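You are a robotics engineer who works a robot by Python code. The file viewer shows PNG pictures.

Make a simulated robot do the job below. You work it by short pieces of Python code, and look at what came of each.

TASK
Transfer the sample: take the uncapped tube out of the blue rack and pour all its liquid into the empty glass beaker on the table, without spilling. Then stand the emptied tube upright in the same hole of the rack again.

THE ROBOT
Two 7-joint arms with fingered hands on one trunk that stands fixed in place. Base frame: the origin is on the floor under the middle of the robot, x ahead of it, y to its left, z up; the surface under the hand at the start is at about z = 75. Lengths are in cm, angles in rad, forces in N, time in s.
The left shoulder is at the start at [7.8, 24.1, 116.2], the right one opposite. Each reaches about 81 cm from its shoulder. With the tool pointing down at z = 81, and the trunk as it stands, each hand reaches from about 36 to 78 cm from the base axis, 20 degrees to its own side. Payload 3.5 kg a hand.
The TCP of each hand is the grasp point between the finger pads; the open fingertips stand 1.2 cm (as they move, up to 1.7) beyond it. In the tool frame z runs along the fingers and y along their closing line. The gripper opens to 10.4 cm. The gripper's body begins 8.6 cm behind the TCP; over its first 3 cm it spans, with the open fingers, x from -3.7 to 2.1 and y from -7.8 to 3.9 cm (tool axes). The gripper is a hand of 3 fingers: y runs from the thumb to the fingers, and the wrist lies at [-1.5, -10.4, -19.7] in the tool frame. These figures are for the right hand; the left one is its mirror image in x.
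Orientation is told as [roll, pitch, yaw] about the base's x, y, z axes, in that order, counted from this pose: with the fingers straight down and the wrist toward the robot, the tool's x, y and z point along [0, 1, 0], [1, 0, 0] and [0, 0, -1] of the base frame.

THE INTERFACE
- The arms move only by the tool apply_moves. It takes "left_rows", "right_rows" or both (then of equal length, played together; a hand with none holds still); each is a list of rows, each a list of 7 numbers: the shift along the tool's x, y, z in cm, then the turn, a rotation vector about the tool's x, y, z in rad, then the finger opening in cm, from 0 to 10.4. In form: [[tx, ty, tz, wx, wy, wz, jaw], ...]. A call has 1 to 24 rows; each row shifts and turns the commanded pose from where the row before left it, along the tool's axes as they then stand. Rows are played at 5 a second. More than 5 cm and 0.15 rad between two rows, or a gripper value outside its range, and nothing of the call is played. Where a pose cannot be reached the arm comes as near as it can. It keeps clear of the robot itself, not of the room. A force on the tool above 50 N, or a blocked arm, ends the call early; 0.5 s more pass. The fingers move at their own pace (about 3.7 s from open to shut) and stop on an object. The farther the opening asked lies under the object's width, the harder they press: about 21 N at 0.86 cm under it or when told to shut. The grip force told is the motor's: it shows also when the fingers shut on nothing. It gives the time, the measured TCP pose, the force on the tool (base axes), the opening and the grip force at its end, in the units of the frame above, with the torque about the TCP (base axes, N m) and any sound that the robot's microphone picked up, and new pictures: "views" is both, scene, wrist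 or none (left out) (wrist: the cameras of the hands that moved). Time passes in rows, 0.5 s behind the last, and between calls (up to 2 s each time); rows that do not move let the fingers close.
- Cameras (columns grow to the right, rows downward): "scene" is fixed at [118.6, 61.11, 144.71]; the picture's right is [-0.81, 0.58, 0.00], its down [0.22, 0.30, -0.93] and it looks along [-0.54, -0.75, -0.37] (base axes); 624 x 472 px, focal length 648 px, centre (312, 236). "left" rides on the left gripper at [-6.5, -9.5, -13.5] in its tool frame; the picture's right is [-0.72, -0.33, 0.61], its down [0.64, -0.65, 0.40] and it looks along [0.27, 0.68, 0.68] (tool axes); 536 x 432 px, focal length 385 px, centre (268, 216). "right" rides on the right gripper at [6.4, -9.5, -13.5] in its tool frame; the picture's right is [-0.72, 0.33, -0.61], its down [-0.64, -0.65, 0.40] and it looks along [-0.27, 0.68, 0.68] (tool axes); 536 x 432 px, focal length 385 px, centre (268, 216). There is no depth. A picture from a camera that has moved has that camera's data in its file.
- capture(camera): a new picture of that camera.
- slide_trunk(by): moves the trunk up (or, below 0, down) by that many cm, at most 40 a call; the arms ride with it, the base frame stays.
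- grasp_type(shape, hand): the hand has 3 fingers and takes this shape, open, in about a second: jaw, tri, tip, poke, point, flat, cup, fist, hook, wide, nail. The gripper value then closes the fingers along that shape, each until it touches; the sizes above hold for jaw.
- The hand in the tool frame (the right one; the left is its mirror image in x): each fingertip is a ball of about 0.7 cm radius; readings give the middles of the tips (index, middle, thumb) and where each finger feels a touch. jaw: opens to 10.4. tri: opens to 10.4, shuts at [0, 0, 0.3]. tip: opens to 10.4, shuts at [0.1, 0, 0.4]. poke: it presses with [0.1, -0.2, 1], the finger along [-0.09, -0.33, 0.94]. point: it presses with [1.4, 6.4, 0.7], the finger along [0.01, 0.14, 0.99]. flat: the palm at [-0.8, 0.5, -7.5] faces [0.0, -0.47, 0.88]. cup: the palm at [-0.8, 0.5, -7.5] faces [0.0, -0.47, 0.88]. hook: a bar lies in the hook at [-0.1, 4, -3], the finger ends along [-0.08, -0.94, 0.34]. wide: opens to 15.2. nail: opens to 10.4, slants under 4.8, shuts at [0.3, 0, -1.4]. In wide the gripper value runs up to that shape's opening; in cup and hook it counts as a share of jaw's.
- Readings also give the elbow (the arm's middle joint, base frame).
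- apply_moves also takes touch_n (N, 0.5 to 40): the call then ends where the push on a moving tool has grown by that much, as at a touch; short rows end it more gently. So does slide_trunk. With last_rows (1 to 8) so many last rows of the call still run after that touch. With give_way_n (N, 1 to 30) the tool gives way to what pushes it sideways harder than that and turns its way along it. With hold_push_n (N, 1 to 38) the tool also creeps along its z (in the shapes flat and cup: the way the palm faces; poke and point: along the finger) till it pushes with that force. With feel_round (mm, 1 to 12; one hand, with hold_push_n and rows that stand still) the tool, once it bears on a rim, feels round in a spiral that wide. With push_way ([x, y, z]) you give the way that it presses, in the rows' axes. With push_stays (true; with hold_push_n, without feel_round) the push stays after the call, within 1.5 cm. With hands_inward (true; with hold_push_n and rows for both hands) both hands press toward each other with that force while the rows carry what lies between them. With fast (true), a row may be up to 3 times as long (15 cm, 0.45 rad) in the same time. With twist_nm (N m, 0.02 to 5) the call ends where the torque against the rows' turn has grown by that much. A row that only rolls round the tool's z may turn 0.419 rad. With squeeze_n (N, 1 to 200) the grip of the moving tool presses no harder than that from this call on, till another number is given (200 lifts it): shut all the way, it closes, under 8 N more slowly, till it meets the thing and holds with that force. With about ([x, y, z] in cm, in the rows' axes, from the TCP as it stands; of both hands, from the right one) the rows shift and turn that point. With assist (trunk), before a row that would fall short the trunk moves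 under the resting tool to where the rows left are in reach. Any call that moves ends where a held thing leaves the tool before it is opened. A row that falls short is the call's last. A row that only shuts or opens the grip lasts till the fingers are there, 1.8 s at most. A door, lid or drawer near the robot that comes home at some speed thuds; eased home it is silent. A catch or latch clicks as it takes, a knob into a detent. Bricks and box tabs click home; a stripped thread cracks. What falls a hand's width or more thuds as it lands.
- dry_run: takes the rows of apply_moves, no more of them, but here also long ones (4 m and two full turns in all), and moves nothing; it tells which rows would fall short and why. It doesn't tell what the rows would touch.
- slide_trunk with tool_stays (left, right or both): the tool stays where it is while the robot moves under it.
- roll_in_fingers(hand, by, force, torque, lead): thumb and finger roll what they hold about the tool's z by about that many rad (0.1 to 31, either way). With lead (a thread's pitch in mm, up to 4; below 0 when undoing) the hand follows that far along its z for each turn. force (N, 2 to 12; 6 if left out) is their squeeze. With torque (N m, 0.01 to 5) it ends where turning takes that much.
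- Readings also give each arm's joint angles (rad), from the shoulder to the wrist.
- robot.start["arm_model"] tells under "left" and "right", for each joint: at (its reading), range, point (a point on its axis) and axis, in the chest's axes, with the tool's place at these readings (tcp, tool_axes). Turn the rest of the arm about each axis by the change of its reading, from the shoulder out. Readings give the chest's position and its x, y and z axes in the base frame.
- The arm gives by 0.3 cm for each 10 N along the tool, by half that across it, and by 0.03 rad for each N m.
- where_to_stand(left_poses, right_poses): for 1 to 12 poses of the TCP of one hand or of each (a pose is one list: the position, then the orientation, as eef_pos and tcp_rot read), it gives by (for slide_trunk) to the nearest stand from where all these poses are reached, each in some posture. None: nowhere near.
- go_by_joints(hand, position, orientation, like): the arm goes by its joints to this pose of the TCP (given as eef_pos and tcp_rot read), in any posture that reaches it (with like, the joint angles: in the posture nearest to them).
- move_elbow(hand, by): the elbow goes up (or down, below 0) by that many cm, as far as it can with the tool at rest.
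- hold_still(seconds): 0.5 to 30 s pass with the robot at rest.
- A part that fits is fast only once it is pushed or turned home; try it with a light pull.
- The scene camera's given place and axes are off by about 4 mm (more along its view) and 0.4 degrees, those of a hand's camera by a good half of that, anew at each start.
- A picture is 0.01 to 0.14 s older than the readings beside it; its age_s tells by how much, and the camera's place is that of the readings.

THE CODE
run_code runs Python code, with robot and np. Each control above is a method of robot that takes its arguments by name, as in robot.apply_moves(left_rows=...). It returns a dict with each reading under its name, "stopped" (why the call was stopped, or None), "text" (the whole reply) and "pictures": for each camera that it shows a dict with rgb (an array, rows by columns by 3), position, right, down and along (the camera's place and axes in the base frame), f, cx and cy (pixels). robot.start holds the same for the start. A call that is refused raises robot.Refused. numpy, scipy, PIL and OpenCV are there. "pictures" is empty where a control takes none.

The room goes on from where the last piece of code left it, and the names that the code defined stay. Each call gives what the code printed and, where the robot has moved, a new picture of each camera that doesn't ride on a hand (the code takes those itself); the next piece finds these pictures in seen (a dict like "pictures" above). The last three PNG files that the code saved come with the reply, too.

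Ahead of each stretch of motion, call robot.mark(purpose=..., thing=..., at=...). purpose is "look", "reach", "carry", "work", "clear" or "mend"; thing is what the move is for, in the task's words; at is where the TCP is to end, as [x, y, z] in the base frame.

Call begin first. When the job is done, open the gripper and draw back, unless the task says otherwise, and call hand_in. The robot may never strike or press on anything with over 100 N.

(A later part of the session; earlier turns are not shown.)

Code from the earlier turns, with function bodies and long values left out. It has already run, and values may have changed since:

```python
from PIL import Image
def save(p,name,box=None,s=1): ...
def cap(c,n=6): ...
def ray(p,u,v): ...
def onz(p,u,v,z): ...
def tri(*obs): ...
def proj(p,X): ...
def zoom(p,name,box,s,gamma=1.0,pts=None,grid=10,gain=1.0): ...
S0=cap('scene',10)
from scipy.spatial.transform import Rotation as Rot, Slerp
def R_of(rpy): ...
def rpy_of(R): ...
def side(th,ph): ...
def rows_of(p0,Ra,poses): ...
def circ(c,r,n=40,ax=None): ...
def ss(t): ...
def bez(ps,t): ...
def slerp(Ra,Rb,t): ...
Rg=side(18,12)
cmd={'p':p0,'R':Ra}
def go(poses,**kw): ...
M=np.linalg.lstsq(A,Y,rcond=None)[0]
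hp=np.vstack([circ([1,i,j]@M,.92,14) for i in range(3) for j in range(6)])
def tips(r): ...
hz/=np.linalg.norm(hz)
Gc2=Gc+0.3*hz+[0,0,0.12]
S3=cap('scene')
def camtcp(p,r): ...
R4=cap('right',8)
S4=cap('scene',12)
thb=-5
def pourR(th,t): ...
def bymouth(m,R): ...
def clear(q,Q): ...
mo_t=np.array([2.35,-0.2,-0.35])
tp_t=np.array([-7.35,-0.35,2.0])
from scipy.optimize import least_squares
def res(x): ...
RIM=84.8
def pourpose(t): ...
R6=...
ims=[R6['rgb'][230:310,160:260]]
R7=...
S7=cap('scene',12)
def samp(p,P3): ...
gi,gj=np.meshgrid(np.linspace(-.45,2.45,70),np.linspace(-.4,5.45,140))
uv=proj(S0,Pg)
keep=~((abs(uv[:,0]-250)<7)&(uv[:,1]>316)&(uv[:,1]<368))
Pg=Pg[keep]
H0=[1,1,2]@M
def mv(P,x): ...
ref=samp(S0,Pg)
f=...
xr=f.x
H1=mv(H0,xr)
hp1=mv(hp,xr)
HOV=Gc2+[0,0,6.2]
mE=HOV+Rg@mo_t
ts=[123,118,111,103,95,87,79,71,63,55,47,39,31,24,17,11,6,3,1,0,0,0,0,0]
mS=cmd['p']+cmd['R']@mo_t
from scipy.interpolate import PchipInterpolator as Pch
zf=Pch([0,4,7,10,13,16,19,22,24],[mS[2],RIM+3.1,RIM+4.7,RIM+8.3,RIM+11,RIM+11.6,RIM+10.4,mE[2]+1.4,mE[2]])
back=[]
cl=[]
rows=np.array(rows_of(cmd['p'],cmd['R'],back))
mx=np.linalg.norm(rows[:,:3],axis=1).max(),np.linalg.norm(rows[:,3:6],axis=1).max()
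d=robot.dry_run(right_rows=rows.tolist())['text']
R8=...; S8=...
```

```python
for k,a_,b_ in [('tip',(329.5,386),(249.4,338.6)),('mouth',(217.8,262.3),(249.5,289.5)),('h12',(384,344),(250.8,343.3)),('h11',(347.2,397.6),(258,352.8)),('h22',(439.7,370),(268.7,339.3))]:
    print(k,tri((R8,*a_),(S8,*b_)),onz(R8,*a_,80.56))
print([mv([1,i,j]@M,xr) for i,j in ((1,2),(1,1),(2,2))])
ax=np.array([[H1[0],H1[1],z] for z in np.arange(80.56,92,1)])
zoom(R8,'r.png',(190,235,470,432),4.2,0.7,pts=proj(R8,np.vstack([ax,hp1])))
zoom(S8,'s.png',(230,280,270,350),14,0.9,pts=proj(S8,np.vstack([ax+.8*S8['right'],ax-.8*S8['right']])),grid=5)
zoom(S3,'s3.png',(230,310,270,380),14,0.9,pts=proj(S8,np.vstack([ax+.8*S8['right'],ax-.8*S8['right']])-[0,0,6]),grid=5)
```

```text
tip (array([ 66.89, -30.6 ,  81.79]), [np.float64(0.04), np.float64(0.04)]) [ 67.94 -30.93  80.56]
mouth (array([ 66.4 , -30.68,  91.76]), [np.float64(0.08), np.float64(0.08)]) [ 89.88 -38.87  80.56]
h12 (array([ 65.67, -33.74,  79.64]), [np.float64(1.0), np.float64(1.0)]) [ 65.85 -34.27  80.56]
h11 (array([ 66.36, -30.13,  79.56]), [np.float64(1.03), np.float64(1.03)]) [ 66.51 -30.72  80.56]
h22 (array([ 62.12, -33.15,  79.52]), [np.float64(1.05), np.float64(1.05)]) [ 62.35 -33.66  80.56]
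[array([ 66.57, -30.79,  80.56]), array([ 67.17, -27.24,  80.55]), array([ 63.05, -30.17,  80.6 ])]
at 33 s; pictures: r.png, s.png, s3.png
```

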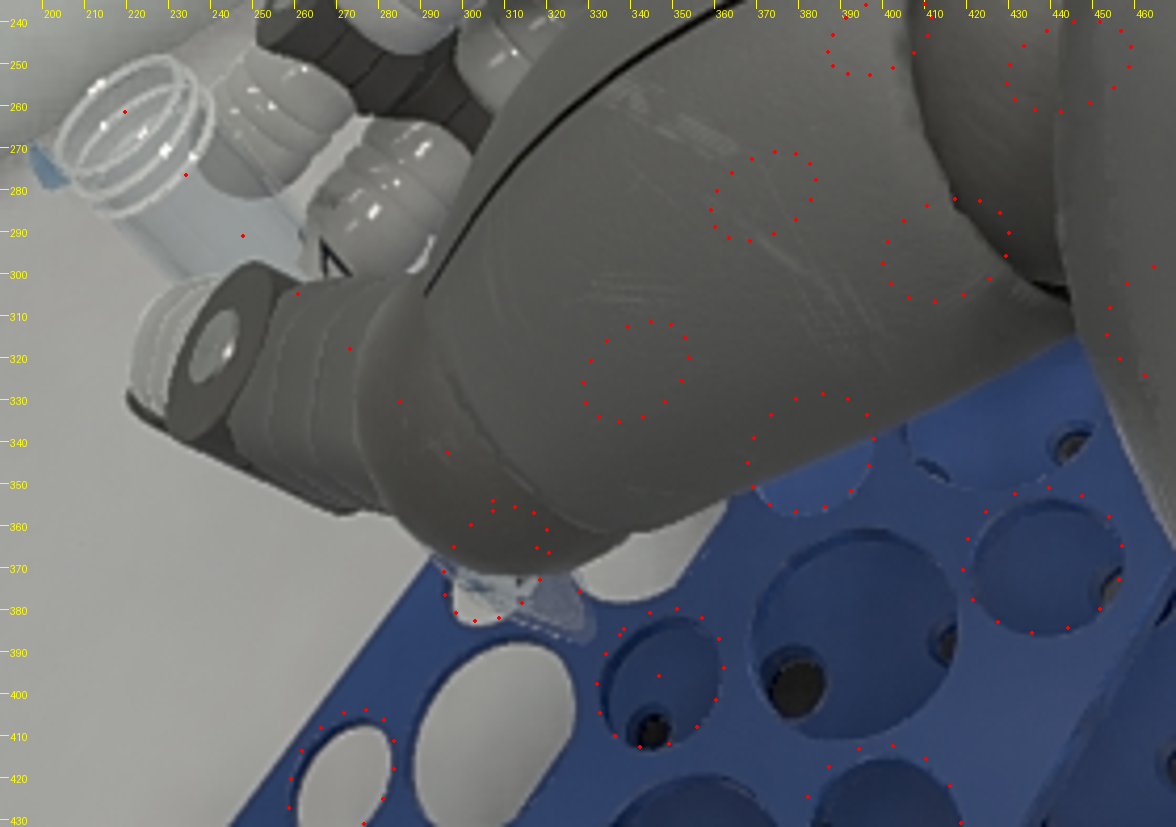

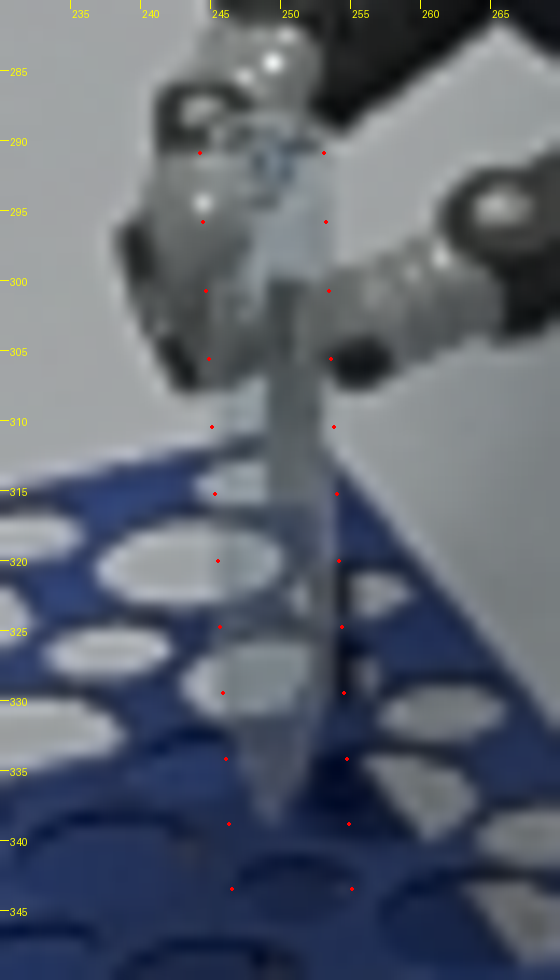

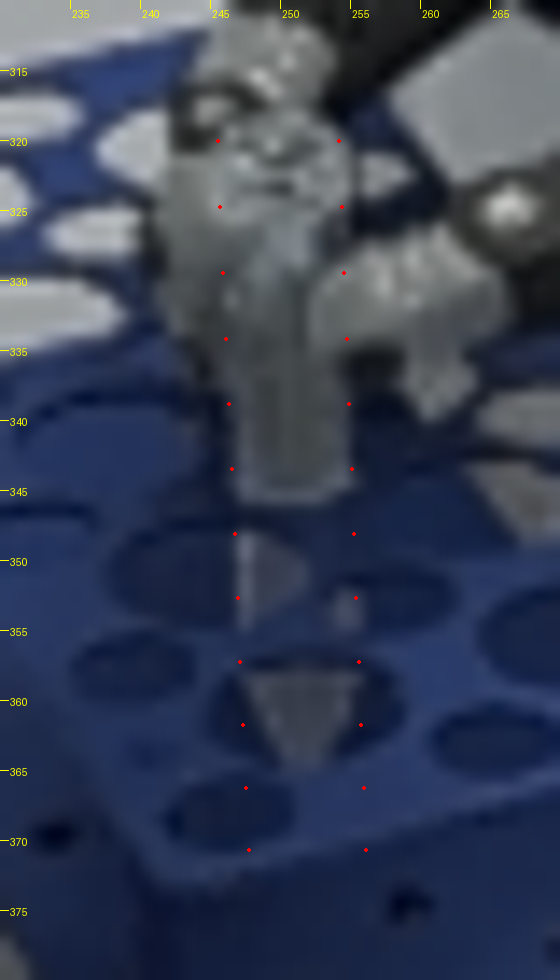

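```python
tipw=np.array([66.85,-30.62,81.79]);mow=np.array([66.43,-30.69,91.76])
u=(mow-tipw)/np.linalg.norm(mow-tipw)
dR=Rot.from_rotvec(np.cross(u,[0,0,1])).as_matrix()
Ri=dR@Rg
tl=Rg.T@(tipw-HOV)
hole=np.array([66.54,-30.75])
zs=[81.65,81.35,80.95,80.5,80.05,79.6,79.15,78.7,78.25,77.8,77.35,76.9,76.5,76.15,75.9,75.72,75.62]
ins=[]
for i,z in enumerate(zs,1):
    s=ss(min(1,i/4));Q=slerp(Rg,Ri,s)
    ins.append((np.array([*(tipw[:2]+(hole-tipw[:2])*s),z])-Q@tl,Q,0))
robot.mark(purpose='carry',thing='emptied tube',at=[float(v) for v in ins[-1][0]])
r=go(ins,touch_n=3)
R9=cap('right',8);S9=cap('scene',12);r9=r
print(camtcp(R9,r))
zoom(R9,'r.png',(150,200,430,432),4.2,0.7,pts=proj(R9,hp1))
zoom(S9,'s.png',(200,285,310,400),9,0.8,pts=proj(S9,hp1))
```

```text
clock: 36.2
right_eef_pos: [66.58, -30.98, 83.09]
right_tcp_rot: [1.318, 0.011, -1.254]
right_contact_force: [-0.2, 0.4, 0.6]
right_ft_torque: [-0.03, 0.0, 0.03]
right_width: 1.06
right_grasp_force: 8.4
right_shape: jaw
right_fingertips: [[0.59, 1.1, 0.35], [-1.13, 1.2, 0.4], [0.04, -1.38, 0.27]]
right_touch: [[0.58, 0.61, 0.24], [-1.1, 0.7, 0.57], [0.16, -0.91, 0.4]]
right_joint angles: [0.374, 0.176, -0.112, 1.442, -0.808, -0.506, 2.461]
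right_elbow: [16.68, -28.98, 87.94]
right joints allow a turn about the tool's z of: [3.491, -0.175]
trunk travel left (down, up): [-25.9, 49.5]
chest position: [5.83, 0.05, 116.52]
chest axes: [[0.9867, 0.0, -0.1624], [0.0, 1.0, 0.0], [0.1624, 0.0, 0.9867]]
stopped None cmd [ 66.53 -31.14  83.33] [ 1.319  0.006 -1.257]
[ 66.51 -31.02  83.03]
at 36 s; pictures: scene, r.png, s.png
```

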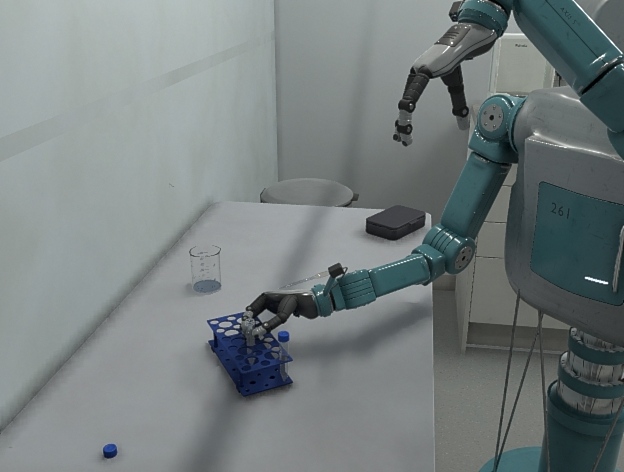

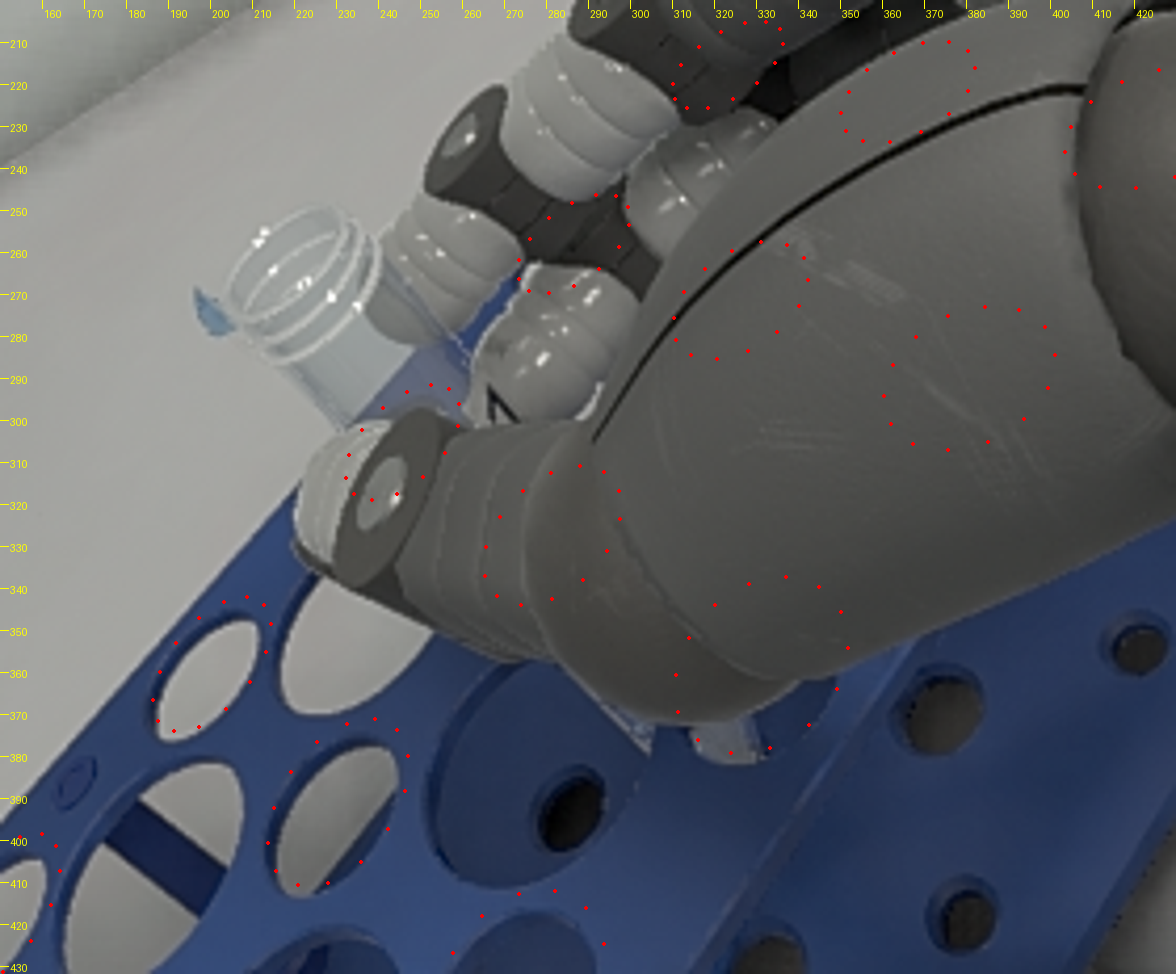

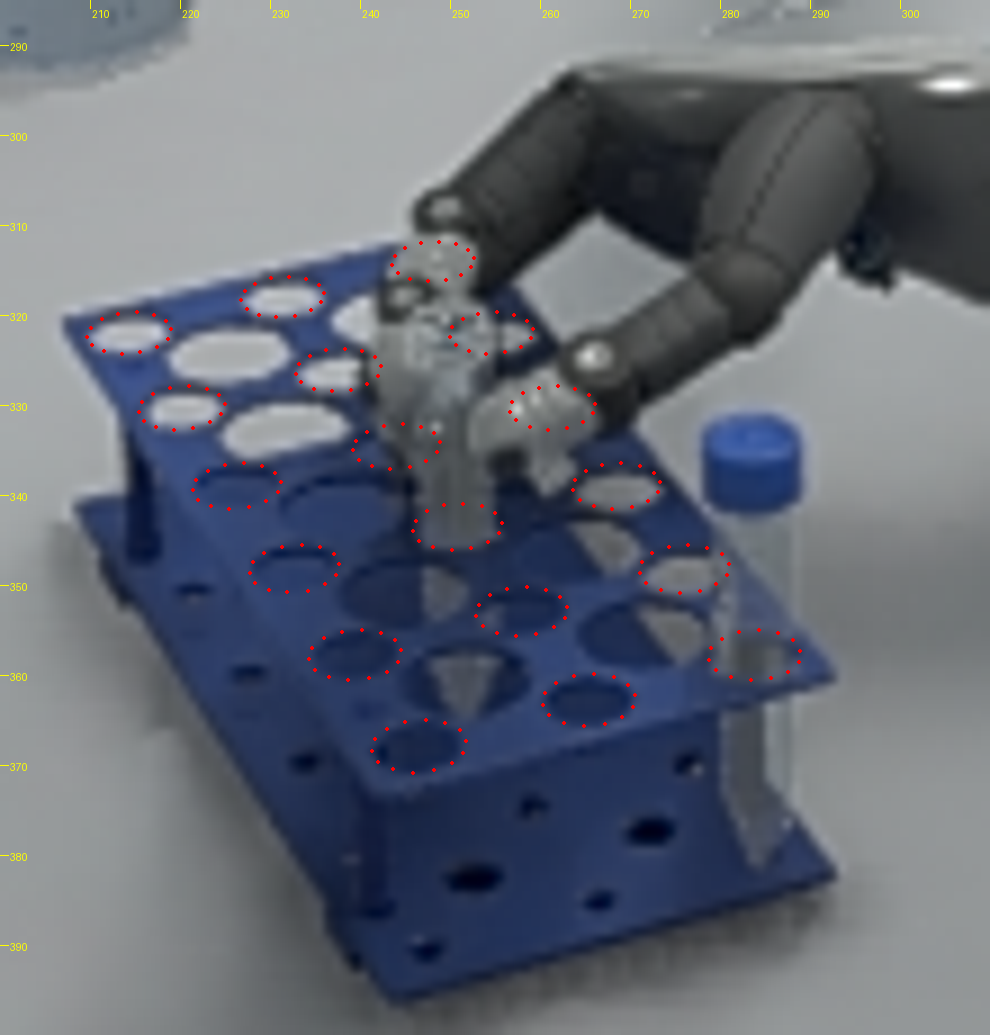

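```python
pc,Rc=cmd['p'],cmd['R']
END=pc-13*hz+[0,0,10]
robot.mark(purpose='clear',thing='emptied tube',at=[float(v) for v in END])
n=13
out=[(pc,Rc,4.4)]+[(bez([pc,pc-8*Rc[:,2],END],ss(i/n)),Rc,min(7,4.4+max(0,i-6)*0.5)) for i in range(1,n+1)]
d=robot.dry_run(right_rows=rows_of(pc,Rc,out))['text'];print(d)
if d.startswith('every'):
    r=go(out)
    R10=cap('right',8);S10=cap('scene',12)
    zoom(R10,'r.png',(0,0,536,432),2.2,0.8,pts=proj(R10,circ([*hole,85.47],.75,12)),grid=50)
    zoom(S10,'s.png',(170,230,350,410),5.5,0.8)
    dimg=np.clip(128+3*(S10['rgb']*S0['rgb'][380:420,20:120].mean()/S10['rgb'][380:420,20:120].mean()-S0['rgb']),0,255)
    Image.fromarray(dimg.astype(np.uint8)).resize((1248,944)).save('d.png')
```

```text
every row is in reach
right fingertips at the last pose, as now bent (base frame): [[54.9, -35.9, 93.6], [54.6, -36.1, 91.9], [54.0, -33.6, 93.2]]
clock: 40.7
right_eef_pos: [54.19, -34.99, 93.0]
right_tcp_rot: [1.316, 0.011, -1.255]
right_contact_force: [0.0, -0.3, -1.1]
right_ft_torque: [-0.01, -0.01, 0.01]
right_width: 7.02
right_grasp_force: 0.2
right_shape: jaw
right_fingertips: [[0.59, 4.08, 0.38], [-1.22, 4.17, 0.4], [0.02, -4.32, 0.3]]
right_joint angles: [-0.002, 0.49, -0.033, 2.173, -0.407, -0.857, 2.29]
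right_elbow: [6.39, -38.31, 89.26]
right joints allow a turn about the tool's z of: [2.094, -0.698]
trunk travel left (down, up): [-25.9, 49.5]
chest position: [5.84, 0.06, 116.5]
chest axes: [[0.9867, 0.0, -0.1627], [0.0, 1.0, -0.0001], [0.1627, 0.0, 0.9867]]
stopped None cmd [ 54.16 -35.16  93.33] [ 1.319  0.006 -1.257]
at 41 s; pictures: scene, r.png, s.png, d.png
```

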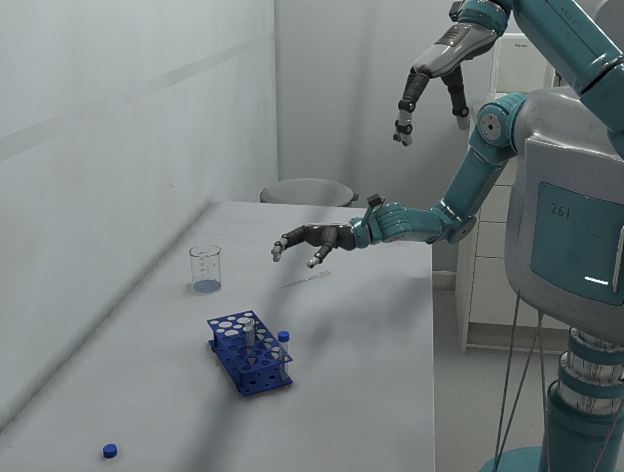

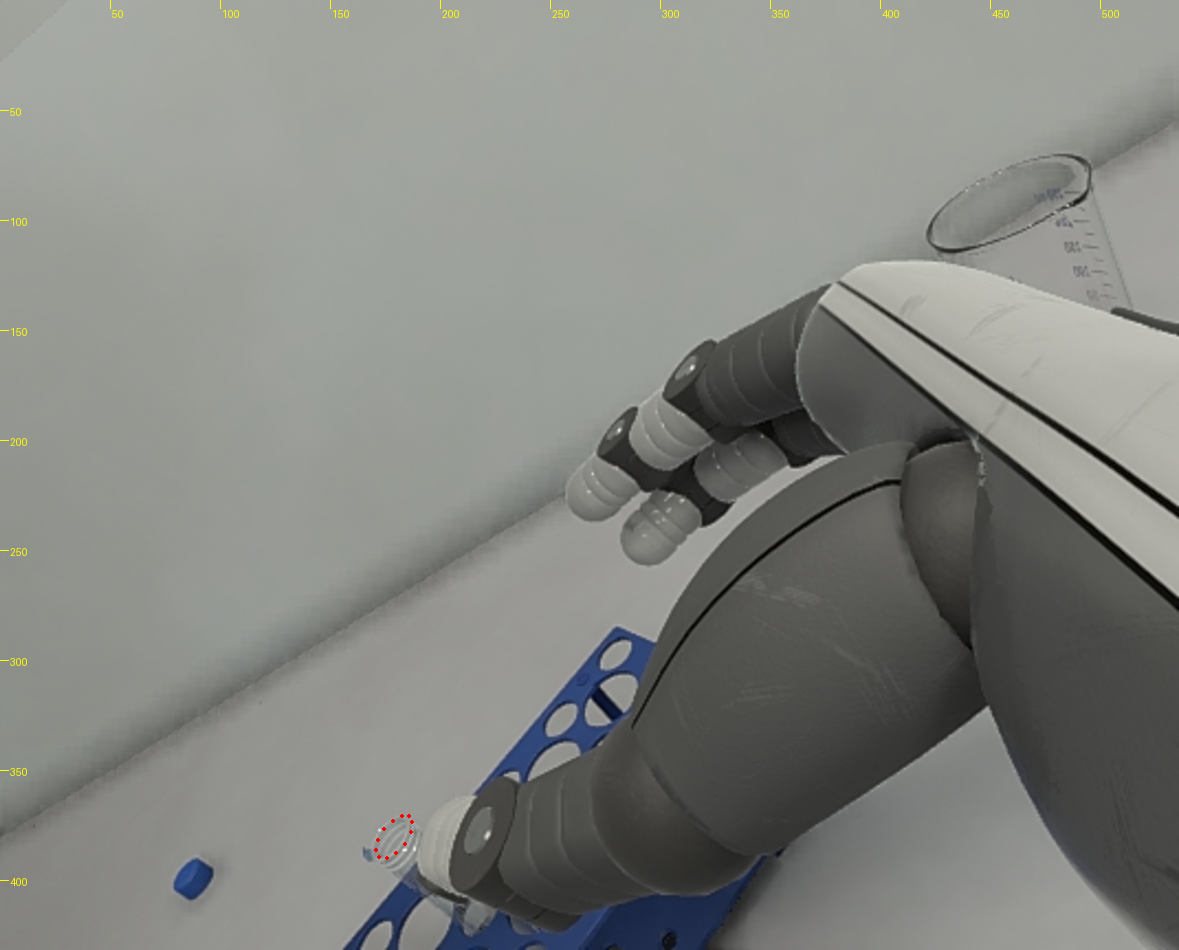

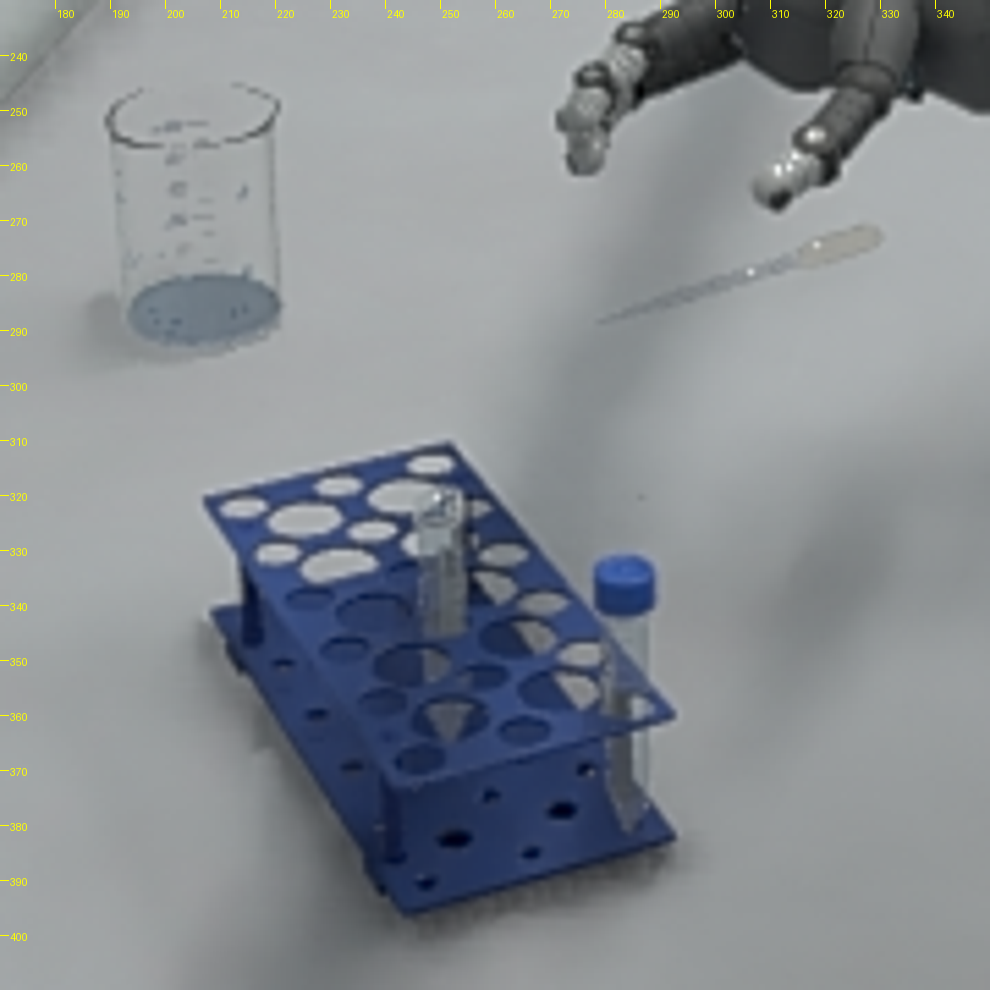

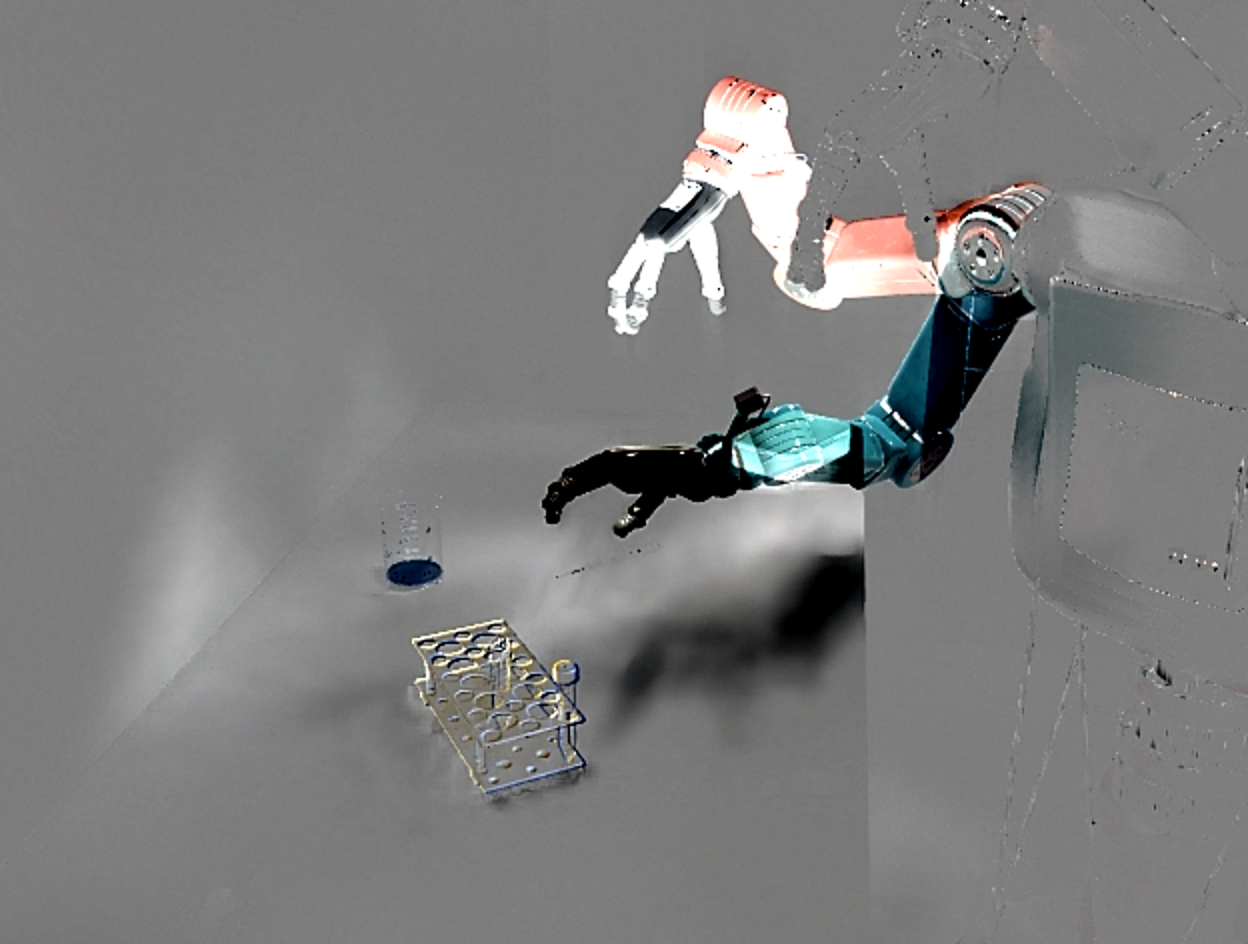

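Request:
hand_in()

```text
Handed in.
```

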